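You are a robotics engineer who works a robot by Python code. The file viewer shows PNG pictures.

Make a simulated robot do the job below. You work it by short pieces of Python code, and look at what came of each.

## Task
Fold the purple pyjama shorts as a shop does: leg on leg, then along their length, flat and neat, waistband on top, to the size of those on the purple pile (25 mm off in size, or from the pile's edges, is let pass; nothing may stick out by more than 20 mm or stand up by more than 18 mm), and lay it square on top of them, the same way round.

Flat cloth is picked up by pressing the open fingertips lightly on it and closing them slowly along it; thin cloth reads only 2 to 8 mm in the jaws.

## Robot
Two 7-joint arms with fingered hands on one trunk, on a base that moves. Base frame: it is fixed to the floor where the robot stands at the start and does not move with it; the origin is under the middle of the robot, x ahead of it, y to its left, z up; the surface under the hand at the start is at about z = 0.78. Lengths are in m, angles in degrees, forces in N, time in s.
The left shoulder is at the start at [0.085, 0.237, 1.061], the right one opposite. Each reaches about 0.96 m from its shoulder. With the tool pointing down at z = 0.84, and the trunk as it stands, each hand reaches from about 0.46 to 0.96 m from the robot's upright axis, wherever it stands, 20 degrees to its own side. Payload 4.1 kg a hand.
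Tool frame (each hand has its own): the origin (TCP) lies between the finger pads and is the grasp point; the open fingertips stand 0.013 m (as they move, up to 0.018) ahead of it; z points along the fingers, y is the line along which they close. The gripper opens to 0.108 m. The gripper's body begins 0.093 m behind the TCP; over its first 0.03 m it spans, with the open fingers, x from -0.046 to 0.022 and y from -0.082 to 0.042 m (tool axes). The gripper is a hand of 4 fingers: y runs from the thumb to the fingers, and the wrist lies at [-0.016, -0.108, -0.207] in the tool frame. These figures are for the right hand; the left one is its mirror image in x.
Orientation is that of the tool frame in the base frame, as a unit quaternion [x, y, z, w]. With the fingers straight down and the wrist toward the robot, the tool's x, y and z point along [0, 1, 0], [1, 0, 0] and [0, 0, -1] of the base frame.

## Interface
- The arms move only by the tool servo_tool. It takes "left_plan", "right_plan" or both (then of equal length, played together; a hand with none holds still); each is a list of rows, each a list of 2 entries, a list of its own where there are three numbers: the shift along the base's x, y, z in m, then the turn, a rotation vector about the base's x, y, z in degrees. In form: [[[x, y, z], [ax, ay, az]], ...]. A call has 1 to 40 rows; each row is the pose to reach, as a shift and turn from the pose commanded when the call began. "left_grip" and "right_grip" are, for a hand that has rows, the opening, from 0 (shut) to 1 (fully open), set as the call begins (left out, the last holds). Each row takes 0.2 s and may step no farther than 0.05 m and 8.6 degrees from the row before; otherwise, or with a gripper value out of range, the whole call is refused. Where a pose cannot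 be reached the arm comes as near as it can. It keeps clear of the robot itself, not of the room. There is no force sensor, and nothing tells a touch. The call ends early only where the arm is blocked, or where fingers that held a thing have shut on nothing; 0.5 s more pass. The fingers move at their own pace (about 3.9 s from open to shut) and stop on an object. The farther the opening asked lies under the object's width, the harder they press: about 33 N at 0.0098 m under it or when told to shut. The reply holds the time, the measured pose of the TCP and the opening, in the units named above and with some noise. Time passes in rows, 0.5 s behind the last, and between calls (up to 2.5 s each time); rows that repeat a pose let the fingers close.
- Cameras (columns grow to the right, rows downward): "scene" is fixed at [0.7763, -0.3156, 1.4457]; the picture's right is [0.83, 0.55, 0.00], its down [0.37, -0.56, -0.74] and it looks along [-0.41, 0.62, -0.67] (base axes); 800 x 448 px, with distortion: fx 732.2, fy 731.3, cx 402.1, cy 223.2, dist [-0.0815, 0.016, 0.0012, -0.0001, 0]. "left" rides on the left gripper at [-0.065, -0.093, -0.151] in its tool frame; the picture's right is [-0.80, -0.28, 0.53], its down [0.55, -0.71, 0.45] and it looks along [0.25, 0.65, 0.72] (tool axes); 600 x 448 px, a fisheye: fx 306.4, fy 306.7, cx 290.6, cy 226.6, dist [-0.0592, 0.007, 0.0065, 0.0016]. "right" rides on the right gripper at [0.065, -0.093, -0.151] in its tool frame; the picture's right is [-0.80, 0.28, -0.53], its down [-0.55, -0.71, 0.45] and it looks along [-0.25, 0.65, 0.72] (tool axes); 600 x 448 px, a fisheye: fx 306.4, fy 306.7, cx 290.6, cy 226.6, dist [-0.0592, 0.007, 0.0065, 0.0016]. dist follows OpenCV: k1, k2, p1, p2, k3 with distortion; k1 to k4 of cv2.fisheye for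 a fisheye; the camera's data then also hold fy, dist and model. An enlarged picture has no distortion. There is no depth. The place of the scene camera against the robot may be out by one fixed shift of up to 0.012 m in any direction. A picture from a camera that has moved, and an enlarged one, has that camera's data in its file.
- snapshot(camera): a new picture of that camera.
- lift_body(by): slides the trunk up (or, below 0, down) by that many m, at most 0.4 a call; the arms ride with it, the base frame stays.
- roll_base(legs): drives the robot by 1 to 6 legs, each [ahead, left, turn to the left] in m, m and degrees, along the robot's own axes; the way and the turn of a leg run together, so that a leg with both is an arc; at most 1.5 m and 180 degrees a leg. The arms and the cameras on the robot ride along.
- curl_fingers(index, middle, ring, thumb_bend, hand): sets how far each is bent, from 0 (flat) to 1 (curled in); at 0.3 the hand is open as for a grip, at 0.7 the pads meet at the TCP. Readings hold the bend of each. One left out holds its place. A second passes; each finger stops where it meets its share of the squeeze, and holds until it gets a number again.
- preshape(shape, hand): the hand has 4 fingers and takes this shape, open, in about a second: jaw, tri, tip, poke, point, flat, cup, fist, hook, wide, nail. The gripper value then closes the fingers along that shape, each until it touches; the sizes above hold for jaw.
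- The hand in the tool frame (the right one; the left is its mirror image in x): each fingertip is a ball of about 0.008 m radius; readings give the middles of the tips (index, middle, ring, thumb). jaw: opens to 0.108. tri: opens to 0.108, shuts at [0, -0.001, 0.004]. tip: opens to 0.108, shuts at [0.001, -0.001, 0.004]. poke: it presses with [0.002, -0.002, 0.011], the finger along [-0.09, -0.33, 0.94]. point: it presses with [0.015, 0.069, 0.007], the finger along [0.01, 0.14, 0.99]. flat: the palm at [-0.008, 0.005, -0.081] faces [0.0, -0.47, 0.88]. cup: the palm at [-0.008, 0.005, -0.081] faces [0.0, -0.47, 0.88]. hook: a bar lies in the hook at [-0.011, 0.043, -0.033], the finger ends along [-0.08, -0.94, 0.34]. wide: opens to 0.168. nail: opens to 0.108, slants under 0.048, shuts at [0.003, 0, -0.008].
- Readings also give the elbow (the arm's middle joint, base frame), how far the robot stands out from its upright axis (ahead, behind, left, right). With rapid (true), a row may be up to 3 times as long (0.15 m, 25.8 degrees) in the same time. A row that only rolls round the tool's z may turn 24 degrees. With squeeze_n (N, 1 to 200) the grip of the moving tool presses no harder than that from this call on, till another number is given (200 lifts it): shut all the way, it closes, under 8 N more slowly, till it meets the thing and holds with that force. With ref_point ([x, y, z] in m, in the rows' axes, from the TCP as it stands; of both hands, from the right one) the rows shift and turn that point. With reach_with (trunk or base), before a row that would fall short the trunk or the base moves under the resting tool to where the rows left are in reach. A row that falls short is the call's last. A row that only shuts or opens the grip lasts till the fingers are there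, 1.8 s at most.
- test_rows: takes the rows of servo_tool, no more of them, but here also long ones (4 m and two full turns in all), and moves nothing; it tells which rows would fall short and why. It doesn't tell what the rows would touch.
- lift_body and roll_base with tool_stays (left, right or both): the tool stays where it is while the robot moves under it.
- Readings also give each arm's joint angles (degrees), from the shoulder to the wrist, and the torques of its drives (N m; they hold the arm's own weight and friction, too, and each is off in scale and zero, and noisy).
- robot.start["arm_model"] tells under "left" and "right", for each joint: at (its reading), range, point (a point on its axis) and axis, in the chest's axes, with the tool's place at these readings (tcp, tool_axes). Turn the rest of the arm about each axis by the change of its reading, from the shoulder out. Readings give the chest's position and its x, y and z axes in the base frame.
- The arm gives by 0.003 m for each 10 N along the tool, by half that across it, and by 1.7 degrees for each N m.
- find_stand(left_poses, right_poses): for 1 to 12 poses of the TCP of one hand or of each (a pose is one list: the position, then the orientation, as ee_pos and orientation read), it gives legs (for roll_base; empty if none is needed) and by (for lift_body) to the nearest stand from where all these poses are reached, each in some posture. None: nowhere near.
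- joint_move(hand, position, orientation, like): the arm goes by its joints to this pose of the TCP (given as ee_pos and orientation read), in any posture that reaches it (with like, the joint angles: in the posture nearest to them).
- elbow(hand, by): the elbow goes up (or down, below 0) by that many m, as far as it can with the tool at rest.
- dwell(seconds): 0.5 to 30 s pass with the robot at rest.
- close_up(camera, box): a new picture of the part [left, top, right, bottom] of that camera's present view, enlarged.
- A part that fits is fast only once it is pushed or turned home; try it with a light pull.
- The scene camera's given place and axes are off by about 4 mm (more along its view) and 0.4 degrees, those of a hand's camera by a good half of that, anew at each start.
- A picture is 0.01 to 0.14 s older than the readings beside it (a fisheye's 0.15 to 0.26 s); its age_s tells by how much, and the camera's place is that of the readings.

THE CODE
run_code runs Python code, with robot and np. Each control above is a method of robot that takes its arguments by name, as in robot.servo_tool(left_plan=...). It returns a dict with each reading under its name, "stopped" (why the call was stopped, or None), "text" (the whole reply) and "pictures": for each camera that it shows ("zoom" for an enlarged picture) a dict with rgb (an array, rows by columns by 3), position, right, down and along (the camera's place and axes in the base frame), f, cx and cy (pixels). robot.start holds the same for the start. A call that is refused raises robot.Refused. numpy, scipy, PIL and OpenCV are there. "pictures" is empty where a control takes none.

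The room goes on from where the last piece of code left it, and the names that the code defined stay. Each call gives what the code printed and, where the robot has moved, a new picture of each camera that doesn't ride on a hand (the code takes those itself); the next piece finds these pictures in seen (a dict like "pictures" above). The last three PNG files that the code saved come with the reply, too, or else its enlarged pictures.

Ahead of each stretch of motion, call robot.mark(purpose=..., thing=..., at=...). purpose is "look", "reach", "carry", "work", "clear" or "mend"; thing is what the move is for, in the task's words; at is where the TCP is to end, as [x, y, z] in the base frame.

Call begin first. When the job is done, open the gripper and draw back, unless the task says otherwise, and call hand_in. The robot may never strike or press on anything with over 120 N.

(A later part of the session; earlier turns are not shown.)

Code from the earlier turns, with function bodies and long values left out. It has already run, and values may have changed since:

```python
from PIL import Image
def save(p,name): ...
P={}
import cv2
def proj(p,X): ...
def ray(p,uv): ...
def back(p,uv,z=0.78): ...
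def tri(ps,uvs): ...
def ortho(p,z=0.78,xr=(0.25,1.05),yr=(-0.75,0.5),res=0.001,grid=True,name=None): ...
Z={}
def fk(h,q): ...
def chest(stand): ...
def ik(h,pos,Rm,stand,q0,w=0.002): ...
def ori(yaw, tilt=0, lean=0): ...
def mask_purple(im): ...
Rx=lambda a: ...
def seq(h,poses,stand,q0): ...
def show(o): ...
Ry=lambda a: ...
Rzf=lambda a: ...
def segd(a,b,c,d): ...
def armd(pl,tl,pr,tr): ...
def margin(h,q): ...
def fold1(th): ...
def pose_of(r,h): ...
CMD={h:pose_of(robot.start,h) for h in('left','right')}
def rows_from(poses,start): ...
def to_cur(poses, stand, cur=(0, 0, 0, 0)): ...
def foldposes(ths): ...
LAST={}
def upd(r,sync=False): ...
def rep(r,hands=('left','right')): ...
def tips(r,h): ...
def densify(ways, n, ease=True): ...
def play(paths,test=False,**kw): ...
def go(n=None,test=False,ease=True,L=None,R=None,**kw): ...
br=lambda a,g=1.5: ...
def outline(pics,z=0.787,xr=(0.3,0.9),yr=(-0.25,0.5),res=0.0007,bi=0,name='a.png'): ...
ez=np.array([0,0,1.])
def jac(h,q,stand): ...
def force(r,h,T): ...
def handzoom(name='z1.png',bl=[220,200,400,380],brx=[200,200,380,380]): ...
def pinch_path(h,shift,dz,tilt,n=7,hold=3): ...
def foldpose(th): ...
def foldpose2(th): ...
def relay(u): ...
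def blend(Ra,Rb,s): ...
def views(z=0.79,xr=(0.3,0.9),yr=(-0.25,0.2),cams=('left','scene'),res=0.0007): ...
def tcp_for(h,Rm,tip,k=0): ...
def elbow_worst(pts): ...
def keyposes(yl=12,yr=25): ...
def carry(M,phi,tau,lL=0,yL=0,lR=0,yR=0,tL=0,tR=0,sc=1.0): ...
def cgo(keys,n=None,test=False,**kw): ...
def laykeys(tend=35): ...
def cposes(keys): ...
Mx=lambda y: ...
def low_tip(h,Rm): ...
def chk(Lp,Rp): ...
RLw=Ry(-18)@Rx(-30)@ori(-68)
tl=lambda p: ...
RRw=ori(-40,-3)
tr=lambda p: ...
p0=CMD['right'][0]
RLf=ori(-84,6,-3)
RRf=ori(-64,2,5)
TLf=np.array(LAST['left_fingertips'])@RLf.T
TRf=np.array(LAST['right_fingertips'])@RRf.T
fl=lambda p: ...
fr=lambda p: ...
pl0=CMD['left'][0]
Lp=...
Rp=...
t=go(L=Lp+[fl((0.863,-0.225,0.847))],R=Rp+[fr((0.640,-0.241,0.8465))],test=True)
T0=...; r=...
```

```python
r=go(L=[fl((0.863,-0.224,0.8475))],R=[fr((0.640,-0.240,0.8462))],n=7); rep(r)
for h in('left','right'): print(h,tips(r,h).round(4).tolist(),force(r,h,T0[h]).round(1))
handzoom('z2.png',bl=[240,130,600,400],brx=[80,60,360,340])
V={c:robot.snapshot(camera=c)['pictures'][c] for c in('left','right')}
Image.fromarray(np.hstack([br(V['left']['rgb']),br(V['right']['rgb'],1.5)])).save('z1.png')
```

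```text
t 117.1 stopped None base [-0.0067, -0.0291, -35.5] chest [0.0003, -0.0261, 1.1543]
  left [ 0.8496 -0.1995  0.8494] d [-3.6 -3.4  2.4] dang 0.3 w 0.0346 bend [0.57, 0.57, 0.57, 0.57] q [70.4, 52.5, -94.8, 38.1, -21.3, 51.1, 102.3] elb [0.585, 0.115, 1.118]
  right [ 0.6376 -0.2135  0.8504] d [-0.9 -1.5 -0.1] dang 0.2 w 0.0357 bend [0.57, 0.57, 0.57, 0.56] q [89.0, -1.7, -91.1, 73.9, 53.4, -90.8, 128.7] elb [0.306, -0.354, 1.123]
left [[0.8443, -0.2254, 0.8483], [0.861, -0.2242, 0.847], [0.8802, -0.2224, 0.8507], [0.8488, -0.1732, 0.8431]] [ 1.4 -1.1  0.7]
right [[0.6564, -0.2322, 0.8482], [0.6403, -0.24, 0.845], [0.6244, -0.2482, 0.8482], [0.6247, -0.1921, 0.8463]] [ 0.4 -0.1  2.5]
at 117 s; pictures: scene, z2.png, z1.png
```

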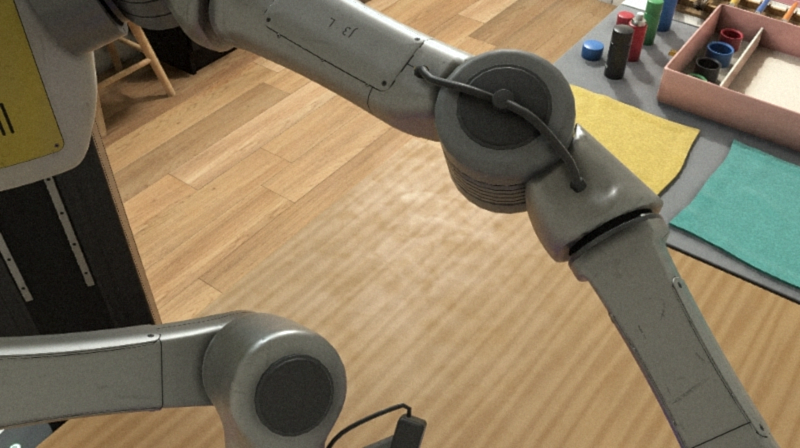

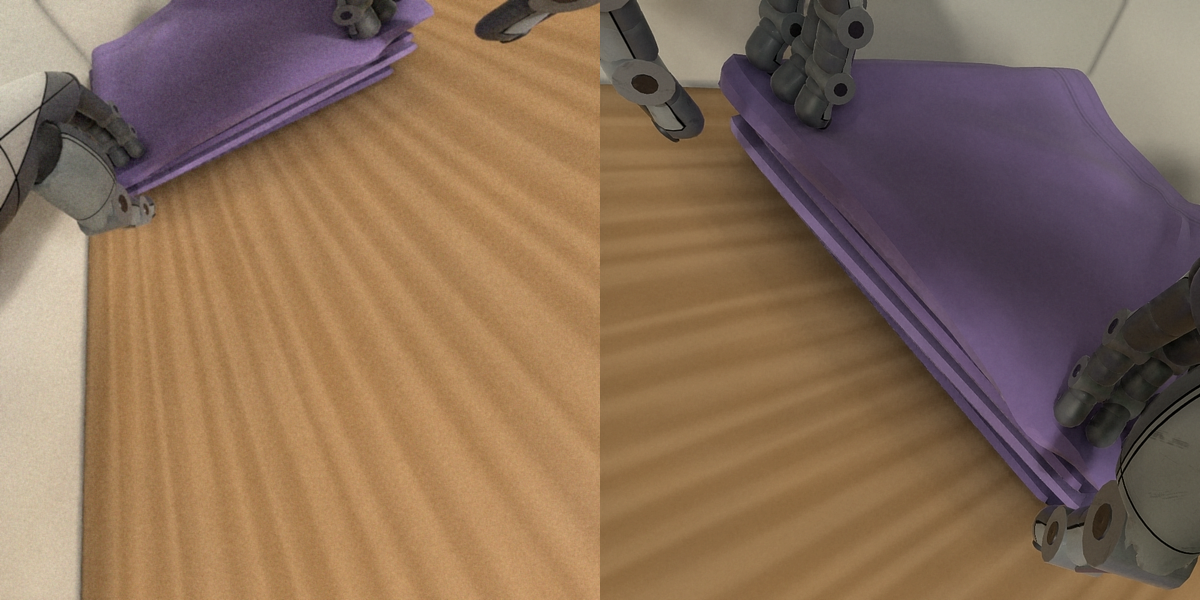

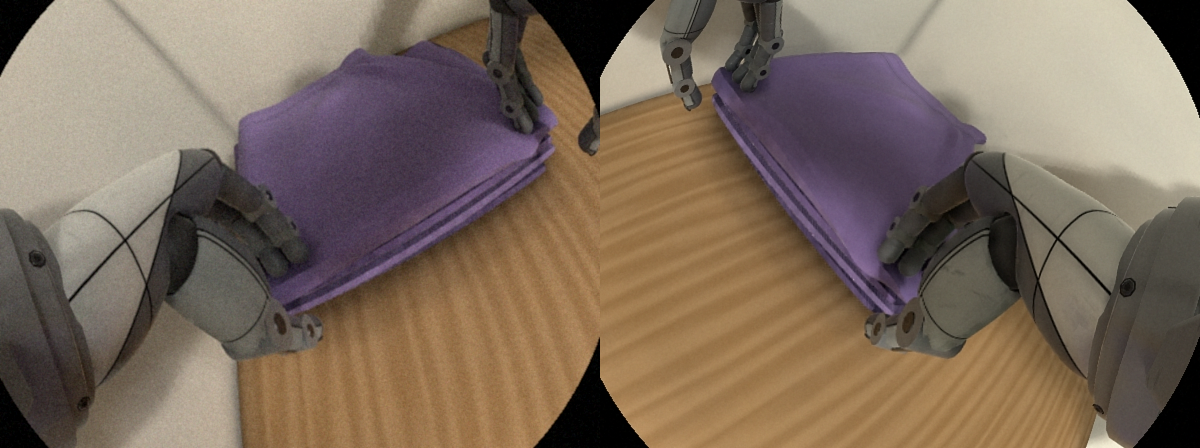

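```python
pl0=CMD['left'][0];pr0=CMD['right'][0]
dd=[0.002,0.004,0.0045,0.0045,0.0045]
r=play({'left':[(pl0-ez*d,RLf) for d in dd],'right':[(pr0-ez*d,RRf) for d in dd]}); rep(r)
for h in('left','right'): print(h,tips(r,h).round(4).tolist(),force(r,h,T0[h]).round(1))
r=go(L=[(pl0+np.array([-0.004,0.002,0.05]),RLf)],R=[(pr0+np.array([0,0.0,0.05]),RRf)],n=6); rep(r)
PU=views(z=0.845,xr=(0.55,1.0),yr=(-0.6,-0.13),cams=('left','right'))
Z['lg']=robot.close_up(camera='left',box=[255,240,365,350])['pictures']['zoom']
Z['rg']=robot.close_up(camera='right',box=[95,75,185,165])['pictures']['zoom']
Z['lh']=robot.close_up(camera='left',box=[460,110,570,220])['pictures']['zoom']
Z['rh']=robot.close_up(camera='right',box=[205,230,325,350])['pictures']['zoom']
Image.fromarray(np.vstack([np.hstack([br(Z['lg']['rgb'],1.7),br(Z['rg']['rgb'],2.0)]),np.hstack([br(Z['lh']['rgb'],1.7),br(Z['rh']['rgb'],2.0)])])).save('z2.png')
```

```text
t 118.8 stopped None base [-0.0067, -0.029, -35.5] chest [-0.0004, -0.0258, 1.1545]
  left [ 0.8495 -0.2002  0.8465] d [-3.7 -4.1  4. ] dang 0.4 w 0.0353 bend [0.57, 0.57, 0.57, 0.57] q [70.0, 52.1, -94.6, 37.6, -21.0, 51.0, 101.8] elb [0.585, 0.113, 1.115]
  right [ 0.6372 -0.2137  0.8473] d [-1.3 -1.7  1.3] dang 0.2 w 0.0361 bend [0.57, 0.57, 0.57, 0.56] q [91.4, -1.7, -94.5, 74.0, 56.7, -88.2, 130.6] elb [0.308, -0.35, 1.136]
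left [[0.8426, -0.2268, 0.8466], [0.8612, -0.2247, 0.8448], [0.8802, -0.2231, 0.8479], [0.8486, -0.1739, 0.8401]] [ 1.  -0.5  4.6]
right [[0.656, -0.2324, 0.8451], [0.6389, -0.2406, 0.843], [0.624, -0.2484, 0.8451], [0.6243, -0.1923, 0.8432]] [-4.4  1.6  6.2]
t 120.5 stopped None base [-0.0067, -0.0291, -35.5] chest [0.001, -0.0263, 1.1544]
  left [ 0.8459 -0.1978  0.8988] d [-3.3 -3.7  1.8] dang 0.2 w 0.0346 bend [0.57, 0.57, 0.57, 0.57] q [74.7, 56.8, -95.5, 43.8, -24.0, 51.5, 107.2] elb [0.588, 0.131, 1.153]
  right [ 0.6375 -0.2134  0.9006] d [-1.  -1.4  0.1] dang 0.4 w 0.0357 bend [0.57, 0.56, 0.57, 0.56] q [94.8, 0.9, -89.7, 77.5, 58.9, -92.2, 128.9] elb [0.308, -0.36, 1.165]
at 120 s; pictures: scene, z1.png, a.png, z2.png
```

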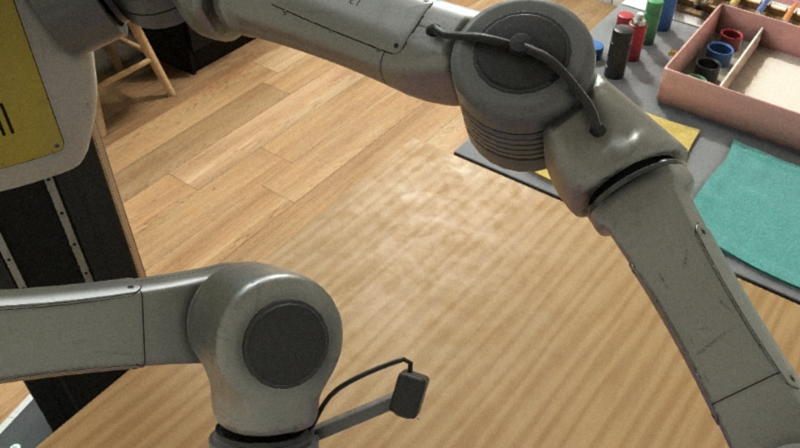

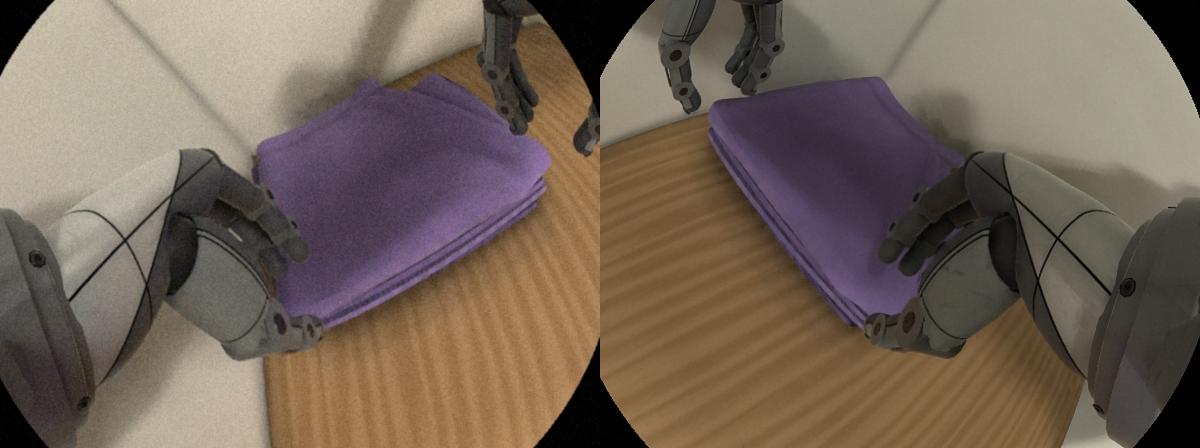

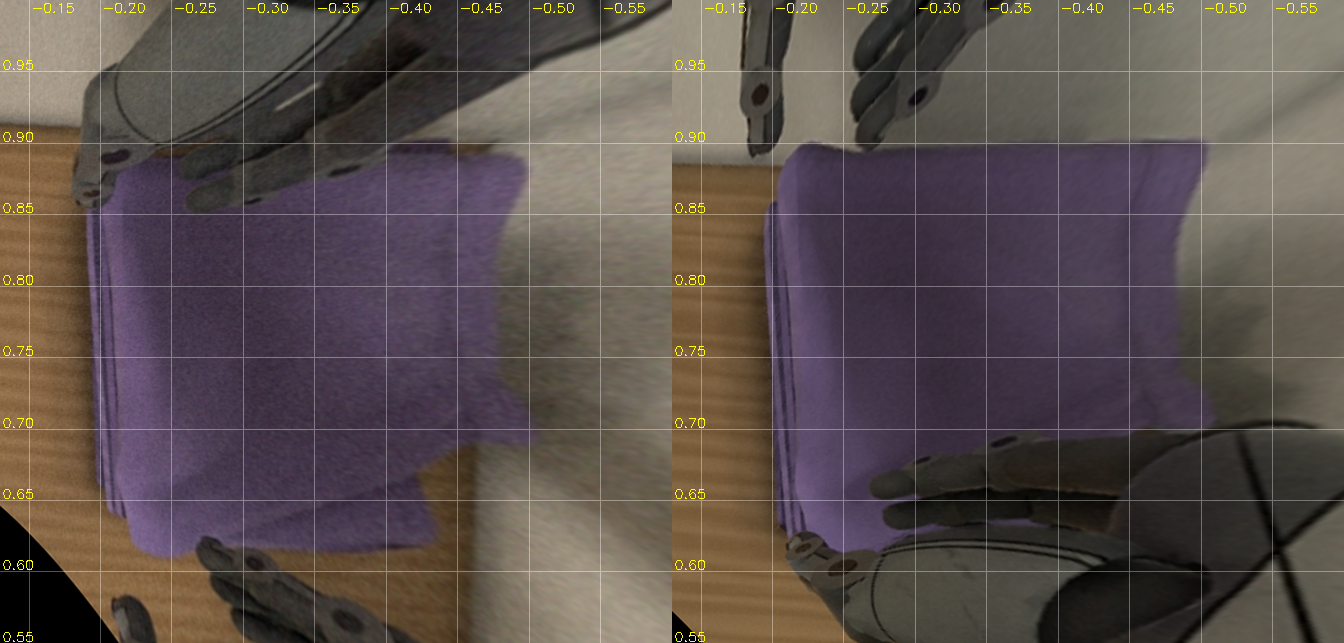

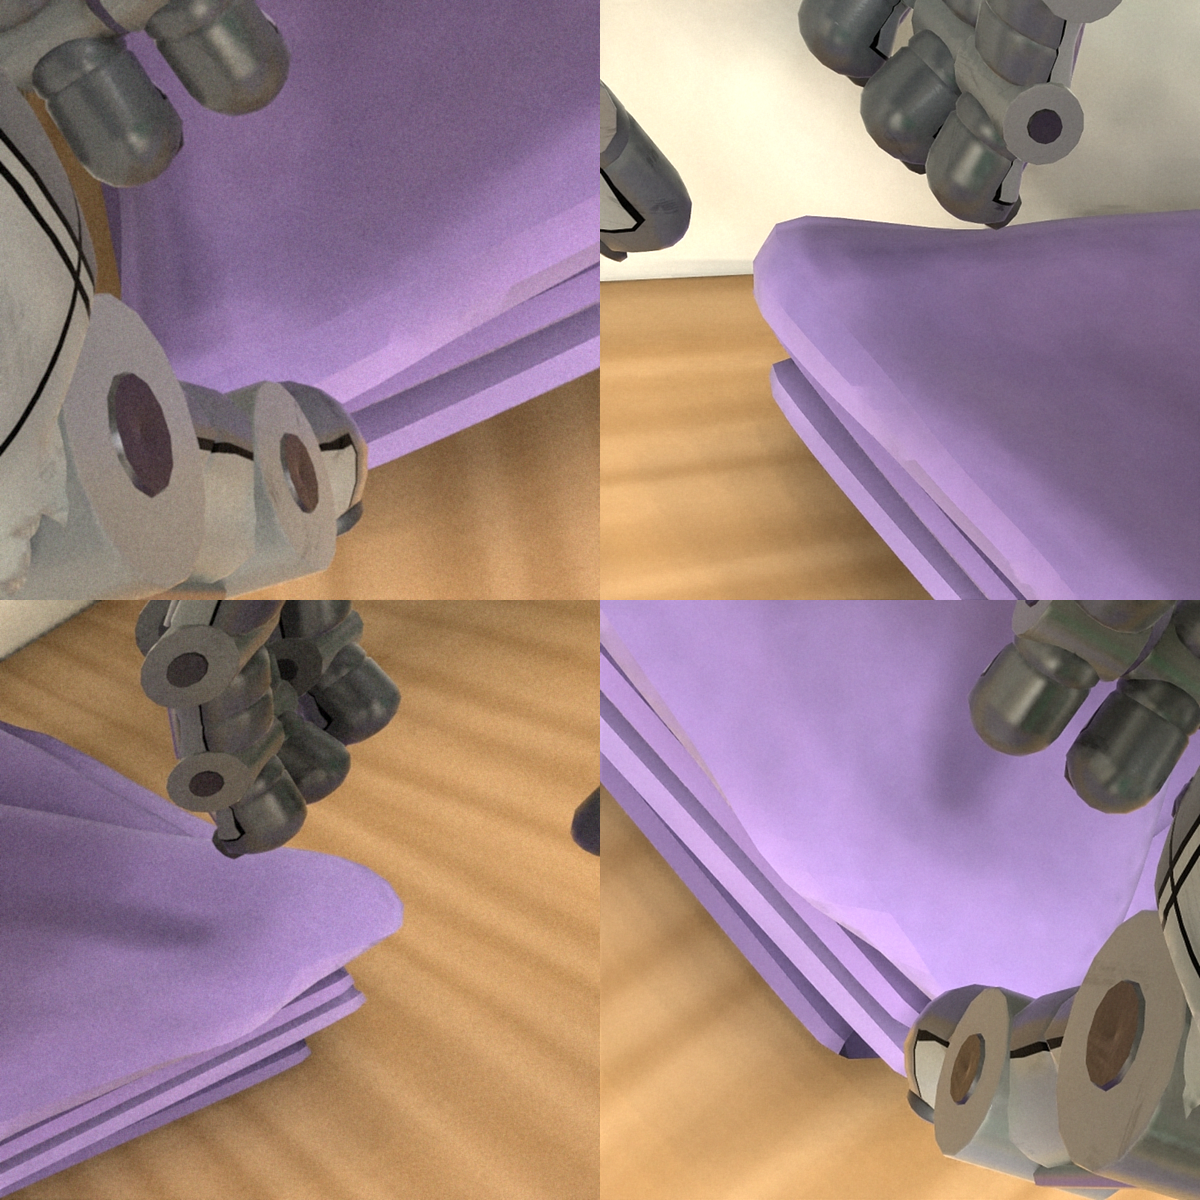

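```python
Z['li']=robot.close_up(camera='left',box=[240,60,400,220])['pictures']['zoom']
Z['ri']=robot.close_up(camera='right',box=[240,55,380,195])['pictures']['zoom']
Z['lj']=robot.close_up(camera='left',box=[330,170,500,340])['pictures']['zoom']
Z['rj']=robot.close_up(camera='right',box=[110,130,270,290])['pictures']['zoom']
Image.fromarray(np.vstack([np.hstack([br(Z['li']['rgb'],1.7),br(Z['ri']['rgb'],2.0)]),np.hstack([br(Z['lj']['rgb'],1.7),br(Z['rj']['rgb'],2.0)])])).save('z2.png')
print(PU['left']['position'],PU['right']['position'])
```

```text
[ 0.7787 -0.0959  1.0431] [ 0.641  -0.1027  1.0541]
at 120 s; pictures: z2.png
```

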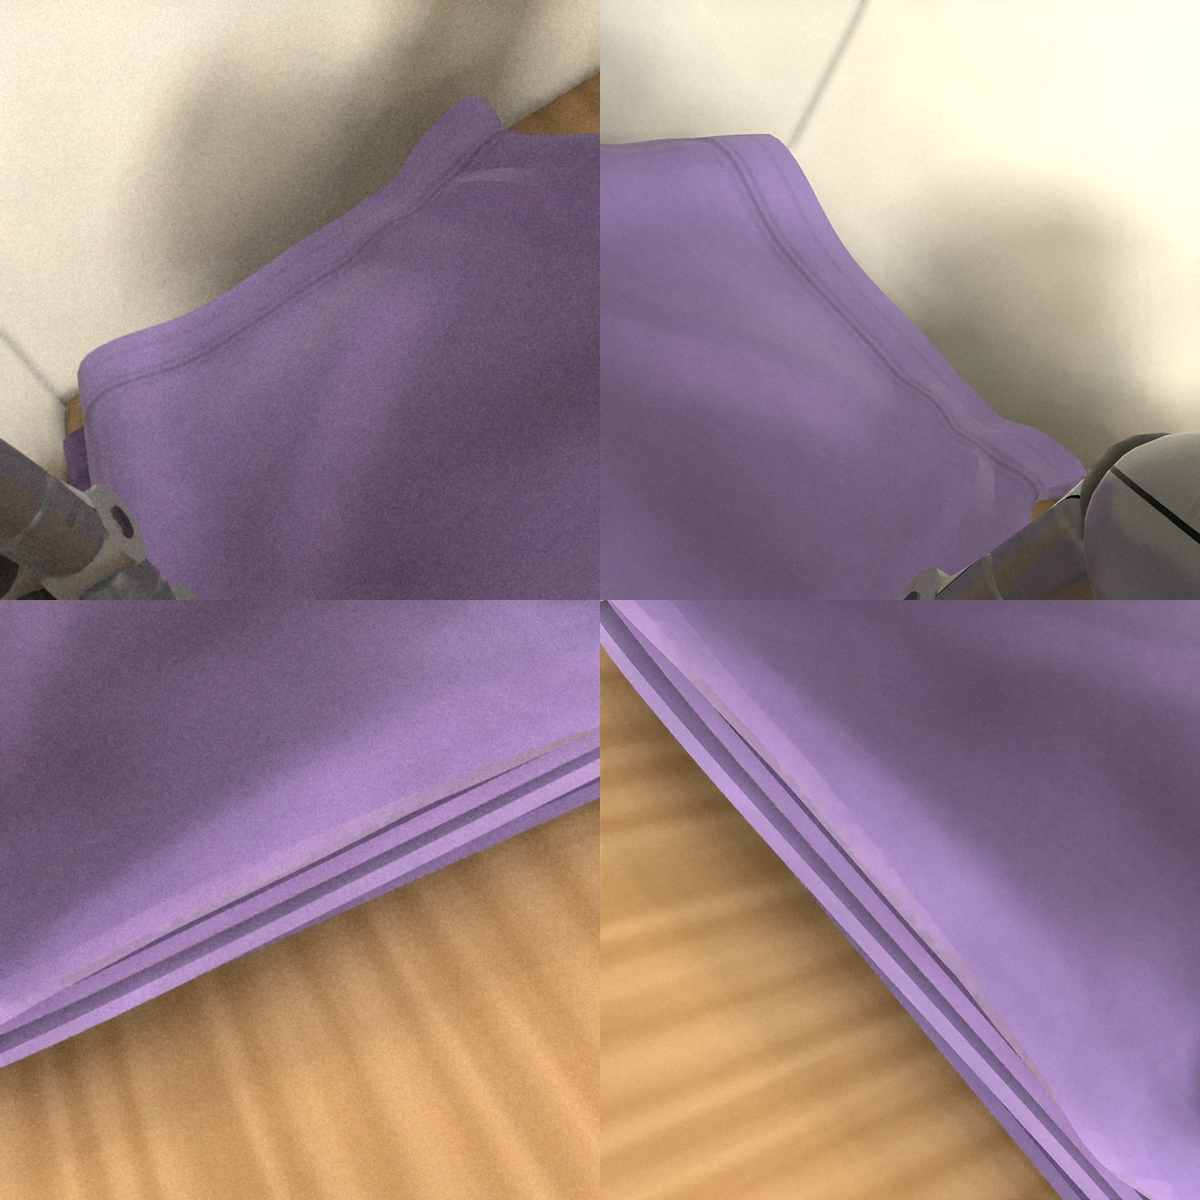

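```python
RLf=ori(-84,6,-6); TLf=np.array(LAST['left_fingertips'])@RLf.T; print(TLf.round(4).tolist())
fl=lambda p:(np.array(p)-TLf[1]+np.array([0.0035,0.0037,-0.0017]),RLf)
Lp=[fl((0.866,-0.216,0.872)),fl((0.866,-0.215,0.8425))]
t=go(L=Lp,n=8,test=True); print(t['text'])
if 'every row is in reach' in t['text']:
    robot.mark(purpose='work',thing='purple pyjama shorts',at=[float(v) for v in Lp[-1][0]])
    pth=densify({'left':Lp},8); pth['left']+= [pth['left'][-1]]*2
    r=play(pth); rep(r,('left',)); print(tips(r,'left').round(4).tolist(),force(r,'left',T0['left']).round(1))
    a=robot.close_up(camera='right',box=[95,75,185,165])['pictures']['zoom']
    r=go(L=[(Lp[-1][0]+np.array([-0.004,0.002,0.03]),RLf),(np.array([0.835,-0.23,0.94]),ori(-78,8,3))],n=8); rep(r,('left',))
    Z['rg2']=robot.close_up(camera='right',box=[95,75,185,165])['pictures']['zoom']
    PV=views(z=0.845,xr=(0.55,1.0),yr=(-0.6,-0.13),cams=('left','right'))
    Image.fromarray(np.hstack([br(Z['rg']['rgb'],2.0),br(a['rgb'],2.0),br(Z['rg2']['rgb'],2.0)])).save('z2.png')
    print(PV['left']['position'],PV['right']['position'])
```

```text
[[-0.007, -0.0266, 0.0004], [0.0124, -0.0243, -0.0039], [0.0306, -0.023, -0.0002], [-0.0011, 0.0263, -0.0063]]
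every row is in reach
left fingertips at the last pose, as now bent (base frame): [[0.847, -0.216, 0.846], [0.866, -0.215, 0.843], [0.884, -0.213, 0.846], [0.852, -0.164, 0.84]]
t 122.9 stopped None base [-0.0067, -0.029, -35.5] chest [0.0003, -0.0261, 1.1544]
  left [ 0.8547 -0.1912  0.8483] d [-2.4 -4.2  3.6] dang 0.3 w 0.035 bend [0.57, 0.57, 0.57, 0.57] q [69.6, 49.9, -94.6, 30.7, -19.2, 57.4, 101.0] elb [0.583, 0.101, 1.106]
[[0.8477, -0.2178, 0.8488], [0.8665, -0.2156, 0.8464], [0.884, -0.2145, 0.8485], [0.8536, -0.1649, 0.8419]] [ 0.8 -0.8  2.6]
t 124.9 stopped None base [-0.0067, -0.0291, -35.5] chest [0.0007, -0.0265, 1.1544]
  left [ 0.8308 -0.2339  0.9424] d [-4.2 -3.9  2.4] dang 0.2 w 0.0357 bend [0.57, 0.57, 0.57, 0.57] q [81.4, 62.0, -98.3, 59.8, -33.4, 35.0, 122.3] elb [0.586, 0.15, 1.199]
[ 0.7361 -0.1392  1.0757] [ 0.6409 -0.1028  1.0541]
at 125 s; pictures: scene, z1.png, a.png, z2.png
```

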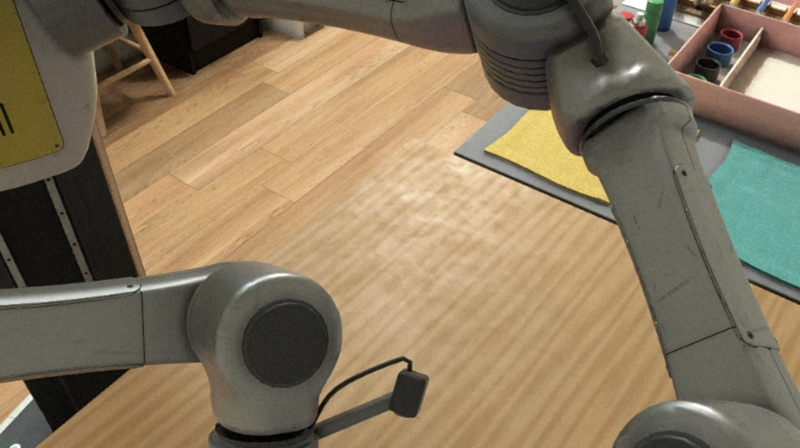

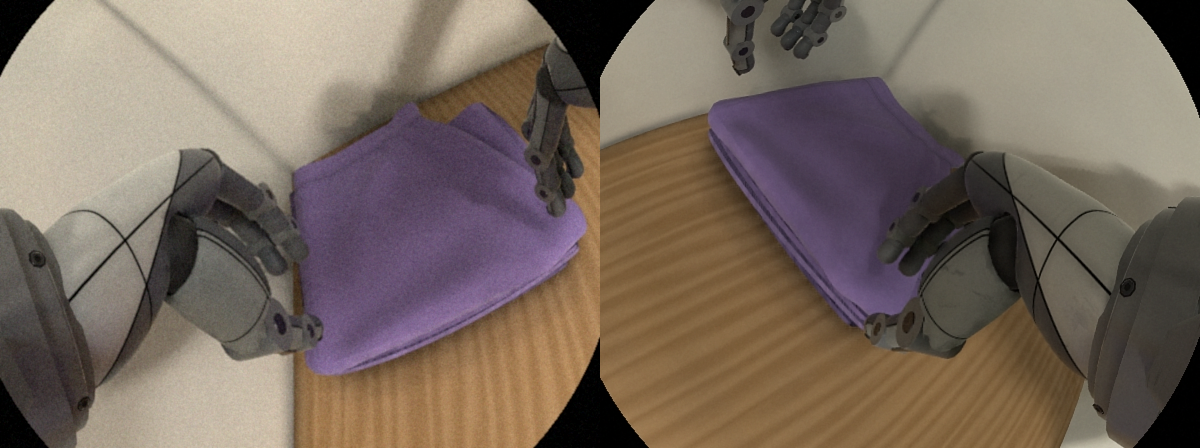

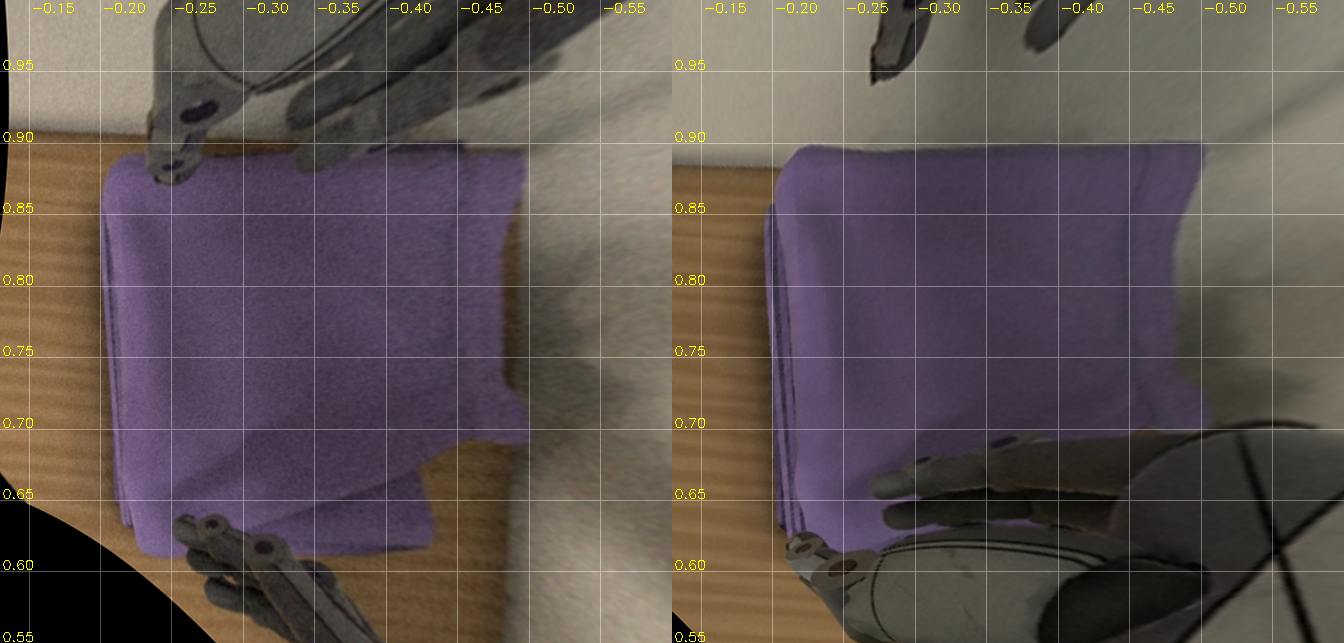

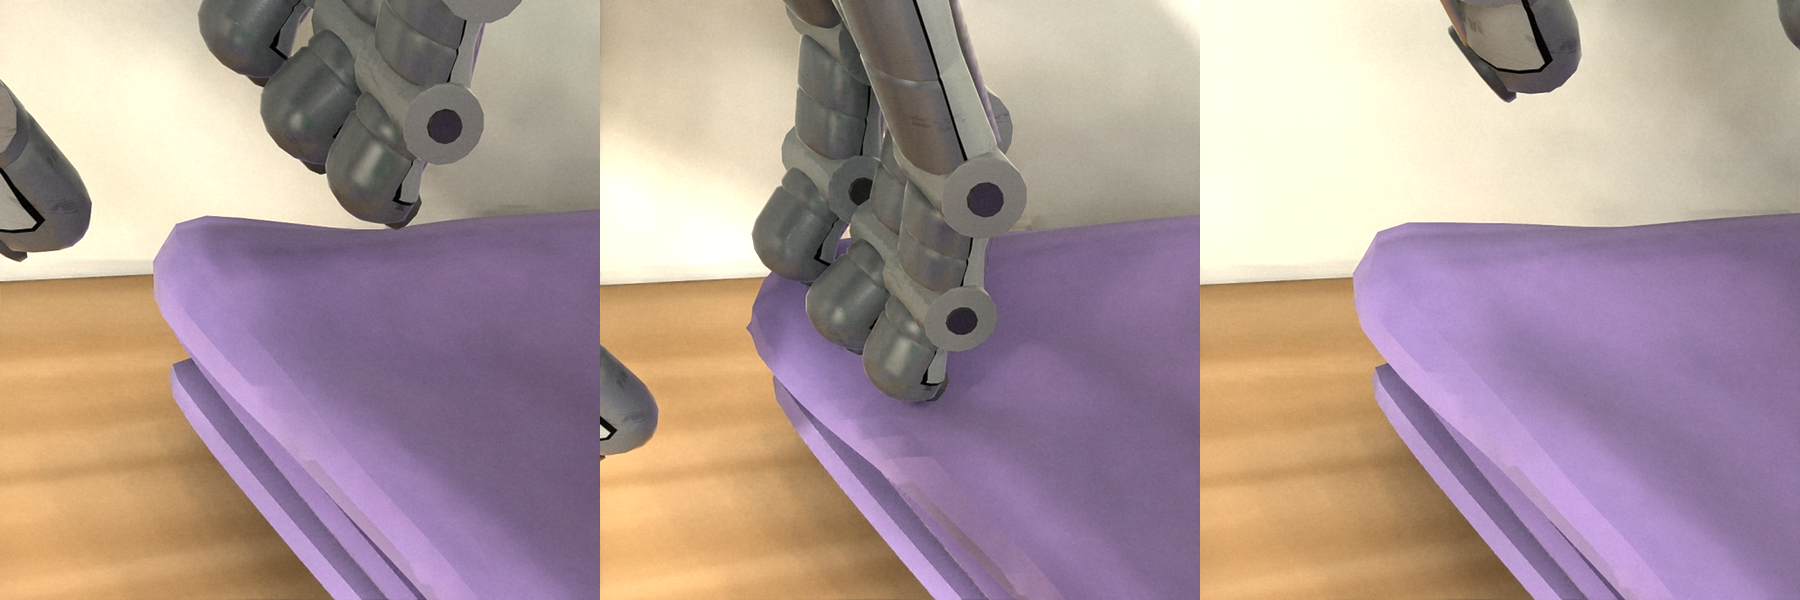

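```python
Lp=[((0.79,-0.10,0.95),ori(-76,22,3)),((0.74,0.06,0.92),ori(-76,38,0))]
Rp=[((0.58,-0.17,0.965),ori(-55,3,3)),((0.50,-0.11,1.0),ori(-38,5,0))]
chk(Lp,Rp)
t=go(L=Lp,R=Rp,n=14,test=True); print(t['text'])
if 'every row is in reach' in t['text']:
    robot.mark(purpose='clear',thing='purple pyjama shorts',at=[0.50,-0.11,1.0])
    r=go(L=Lp,R=Rp,n=14,left_grip=1.0,right_grip=1.0); rep(r)
    PW=views(z=0.845,xr=(0.55,1.0),yr=(-0.6,-0.13),cams=('left','right'))
    print(PW['left']['position'],PW['right']['position'])
```

```text
e 0.000 0.000 j4L 85 cam-cam 0.151 camL-handR 0.211 camR-handL 0.217 arms 0.222 camLz 1.052 elbow -0.377 Lmaxx 0.844 miny -0.127 -0.239
e 0.000 0.000 j4L 98 cam-cam 0.313 camL-handR 0.344 camR-handL 0.354 arms 0.259 camLz 0.982 elbow -0.377 Lmaxx 0.794 miny 0.038 -0.177
every row is in reach
left fingertips at the last pose, as now bent (base frame): [[0.733, 0.032, 0.935], [0.752, 0.037, 0.935], [0.769, 0.043, 0.938], [0.734, 0.076, 0.903]]
right fingertips at the last pose, as now bent (base frame): [[0.524, -0.12, 0.998], [0.513, -0.136, 0.998], [0.503, -0.149, 1.002], [0.477, -0.097, 0.995]]
t 128.2 stopped None base [-0.0067, -0.029, -35.5] chest [-0.0004, -0.024, 1.1539]
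  left [0.7365 0.0567 0.9214] d [-3.5 -3.3  1.4] dang 0.2 w 0.1049 bend [0.31, 0.3, 0.3, 0.3] q [-3.6, 90.9, -28.3, 96.5, 16.8, 35.7, 55.9] elb [0.427, 0.432, 1.144]
  right [ 0.4989 -0.1116  0.9999] d [-1.1 -1.6 -0.1] dang 0.4 w 0.1056 bend [0.31, 0.3, 0.3, 0.31] q [111.4, 8.7, -86.7, 113.6, 67.1, -94.9, 132.2] elb [0.291, -0.365, 1.288]
[0.6336 0.2022 0.984 ] [0.456  0.0055 1.1423]
at 128 s; pictures: scene, z1.png, a.png
```

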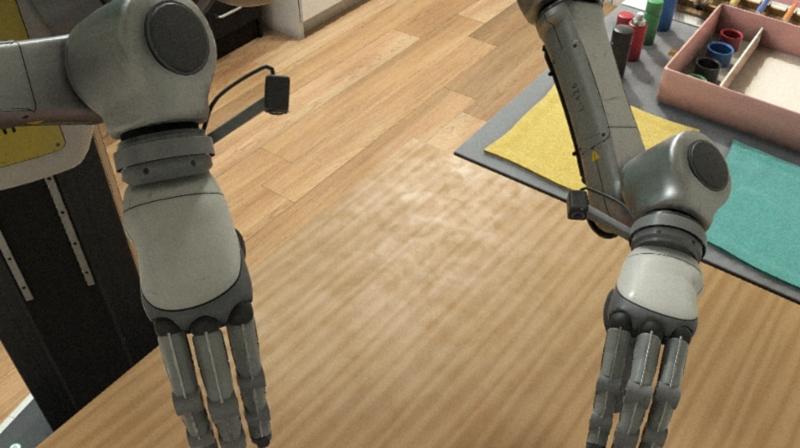

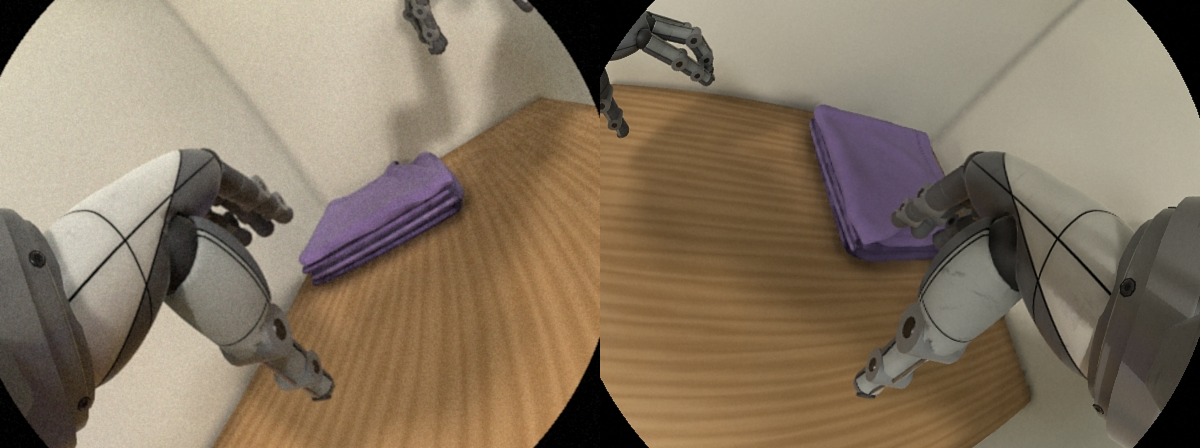

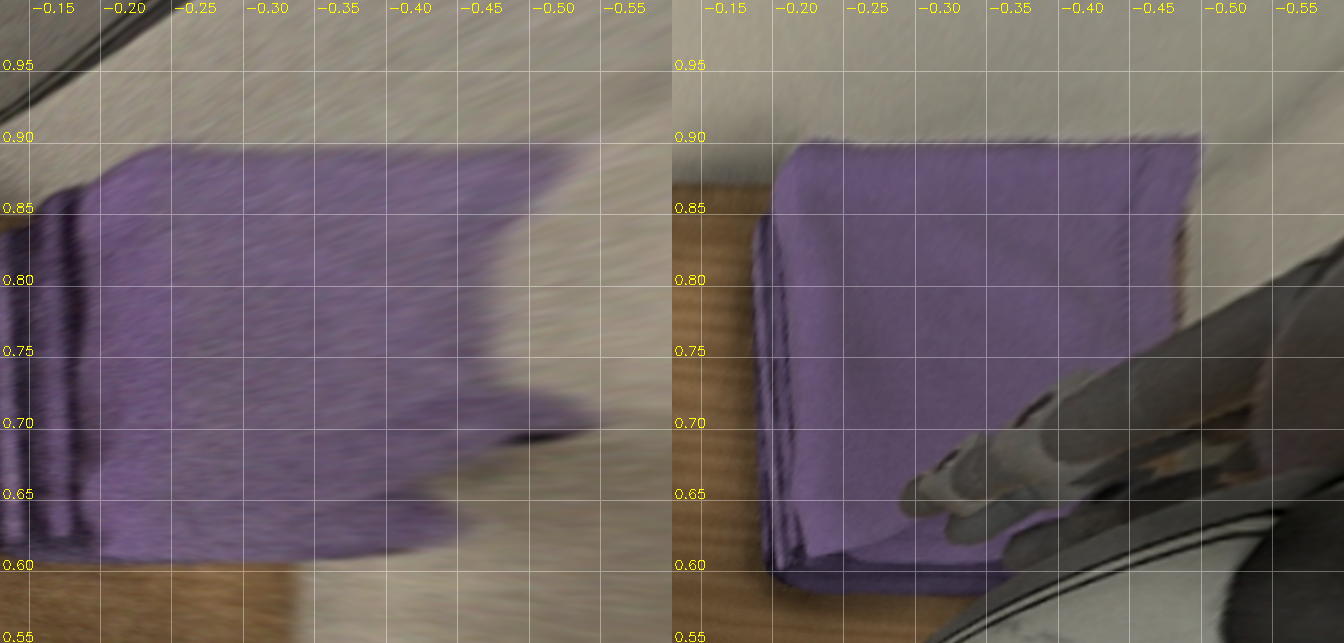

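```python
Z['lk']=robot.close_up(camera='left',box=[290,125,470,305])['pictures']['zoom']
Z['rk']=robot.close_up(camera='right',box=[195,95,370,270])['pictures']['zoom']
Image.fromarray(np.hstack([br(Z['lk']['rgb'],1.6),br(Z['rk']['rgb'],1.8)])).save('z1.png')
def elev(p,yf,xr=(0.58,0.94),zr=(0.77,0.89),res=0.0003):
    xs=np.arange(xr[1],xr[0],-res); zs=np.arange(zr[1],zr[0],-res); X,Zz=np.meshgrid(xs,zs)
    uv=proj(p,np.stack([X,yf(X),Zz],-1)).astype(np.float32)
    im=br(cv2.remap(p['rgb'],uv[...,0],uv[...,1],cv2.INTER_CUBIC),1.6).copy(); o=im.copy()
    for z in np.arange(0.78,0.89,0.01):
        r_=int((zr[1]-z)/res); cv2.line(o,(0,r_),(im.shape[1],r_),(255,255,0),1); cv2.putText(im,f'{z:.2f}',(2,r_-2),0,0.4,(0,0,0),1); cv2.putText(o,f'{z:.2f}',(2,r_-2),0,0.4,(0,0,0),1)
    for x in np.arange(0.6,0.94,0.05):
        c_=int((xr[1]-x)/res); cv2.line(o,(c_,0),(c_,im.shape[0]),(255,255,0),1); cv2.putText(im,f'{x:.2f}',(c_+2,12),0,0.4,(0,0,0),1); cv2.putText(o,f'{x:.2f}',(c_+2,12),0,0.4,(0,0,0),1)
    return cv2.addWeighted(im,0.7,o,0.3,0)
Image.fromarray(np.vstack([elev(Z['lk'],lambda X:-0.228+0.05*(X-0.625)),elev(Z['lk'],lambda X:-0.488+0.04*(X-0.70))])).save('z2.png')
kw=dict(z=0.845,xr=(0.57,0.95),yr=(-0.54,-0.17),res=0.0006)
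o=ortho(PV['left'],**kw)
pile=np.array([[0.895,-0.2146],[0.9053,-0.4722],[0.7245,-0.4835],[0.70,-0.42],[0.6257,-0.4233],[0.625,-0.2264]])
cv2.polylines(o,[np.stack([(-0.17-pile[:,1])/0.0006,(0.95-pile[:,0])/0.0006],1).astype(np.int32)],True,(255,255,0),1)
Image.fromarray(br(o,1.4)).save('a.png')
```

```text
at 128 s; pictures: z1.png, z2.png, a.png
```

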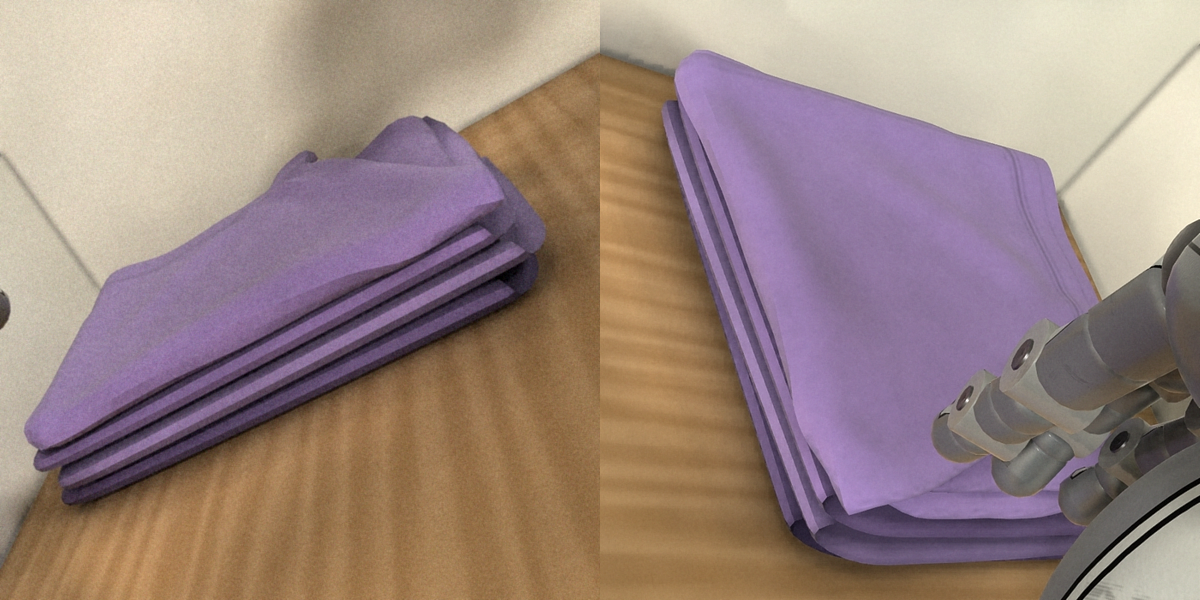

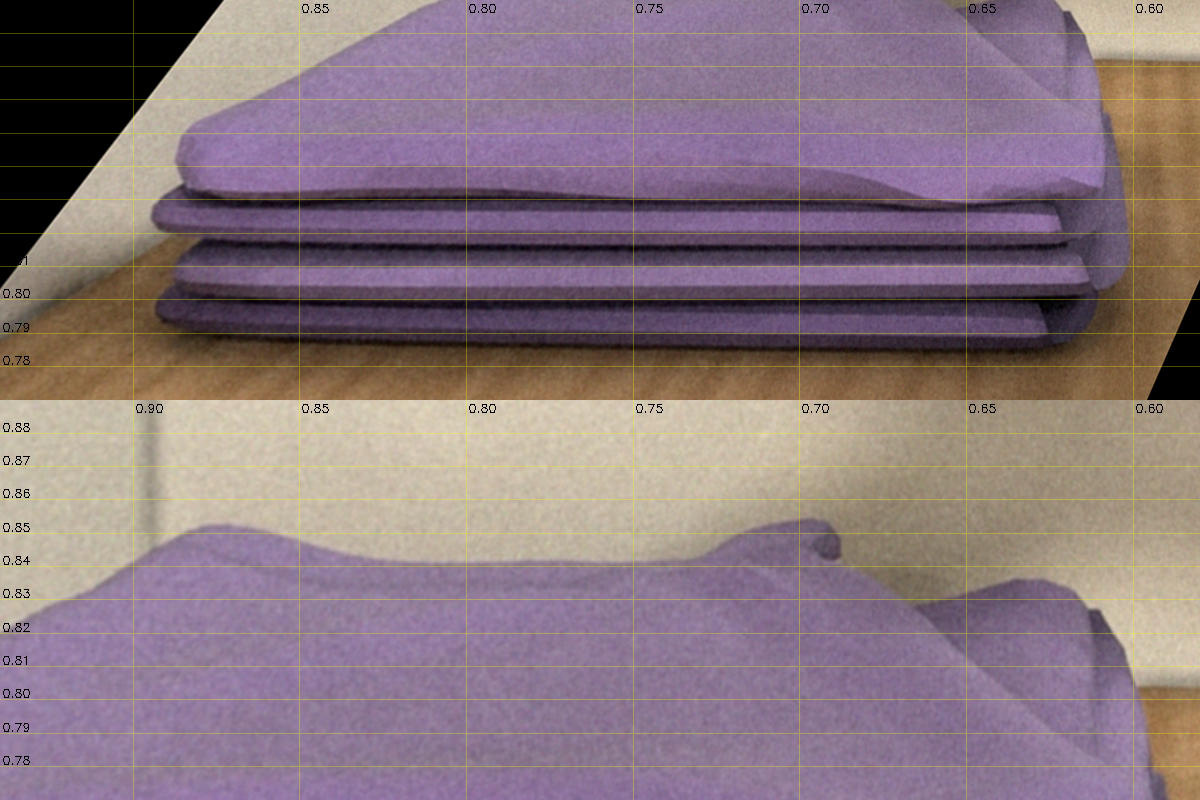

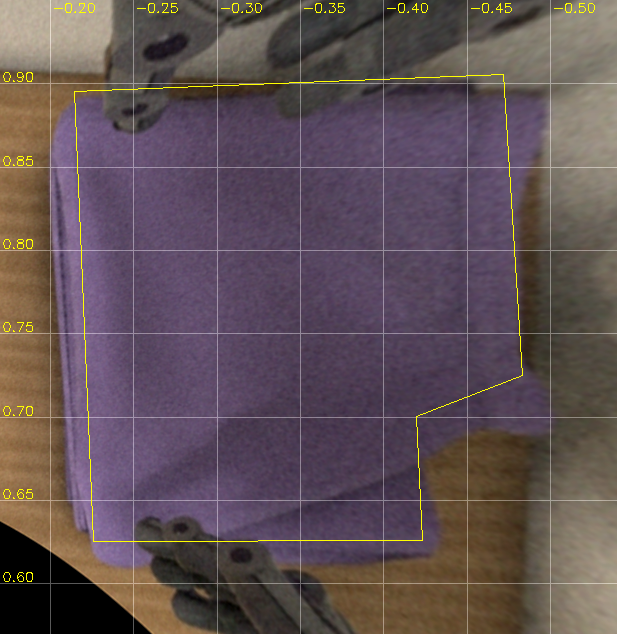

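```python
for uv,z in [((412,192),0.827),((378,208),0.811),((357,216),0.795)]: print('pile waist corner',back(Z['r2'],[uv],z).round(3))
for uv,z in [((268,398),0.823),((231,445),0.807),((202,462),0.791)]: print('pile hem corner',back(Z['r2'],[uv],z).round(3))
print('pile far-left now',tri([Z['lk'],Z['rk']],[(35,460),(76,78)])[0].round(3),'| near-left now',tri([Z['lk'],Z['rk']],[(488,231),(224,497)]))
print('piece near fold corner',tri([Z['lk'],Z['rk']],[(503,202),(244,513)]))
print('piece far fold corner',tri([Z['lk'],Z['rk']],[(26,432),(80,62)]))
print('piece far waist corner',tri([Z['lk'],Z['rk']],[(112,274),(446,160)]))
print('piece near waist corner',tri([Z['lk'],PV['left']],[(312,153),(413,102)]))
print('piece hem corner',tri([Z['lk'],PV['left']],[(424,117),(480,102)]))
a=P['scene']['rgb'].astype(int); b=robot.snapshot(camera='scene')['pictures']['scene']['rgb']
Image.fromarray(np.hstack([P['scene']['rgb'][:260,440:],b[:260,440:]])).save('z1.png')
```

```text
pile waist corner [[ 0.733 -0.49   0.827]]
pile waist corner [[ 0.728 -0.489  0.811]]
pile waist corner [[ 0.729 -0.494  0.795]]
pile hem corner [[ 0.63  -0.427  0.823]]
pile hem corner [[ 0.615 -0.427  0.807]]
pile hem corner [[ 0.611 -0.429  0.791]]
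pile far-left now [ 0.89  -0.213  0.83 ] | near-left now (array([ 0.62451654, -0.22909759,  0.82499074]), [0.0032596055736637884, 0.003259605573663485])
piece near fold corner (array([ 0.61264122, -0.23153193,  0.83304919]), [0.0026669094924097357, 0.0026669094924098367])
piece far fold corner (array([ 0.87721481, -0.20422614,  0.85069668]), [0.0013037622907922353, 0.0013037622907923745])
piece far waist corner (array([ 0.87888853, -0.47911913,  0.85531822]), [0.00418863176648139, 0.004188631766481268])
piece near waist corner (array([ 0.6900568 , -0.49342675,  0.8475908 ]), [0.0003564756972864877, 0.0003564756972863869])
piece hem corner (array([ 0.61399163, -0.43645441,  0.8392416 ]), [0.00034334697525782, 0.0003433469752576401])
at 128 s; pictures: z1.png
```

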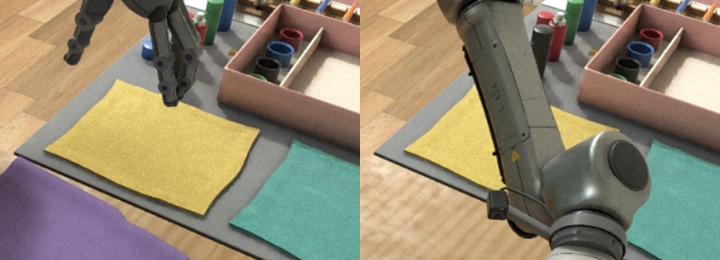

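Request:
hand_in()

```text
Handed in.
```

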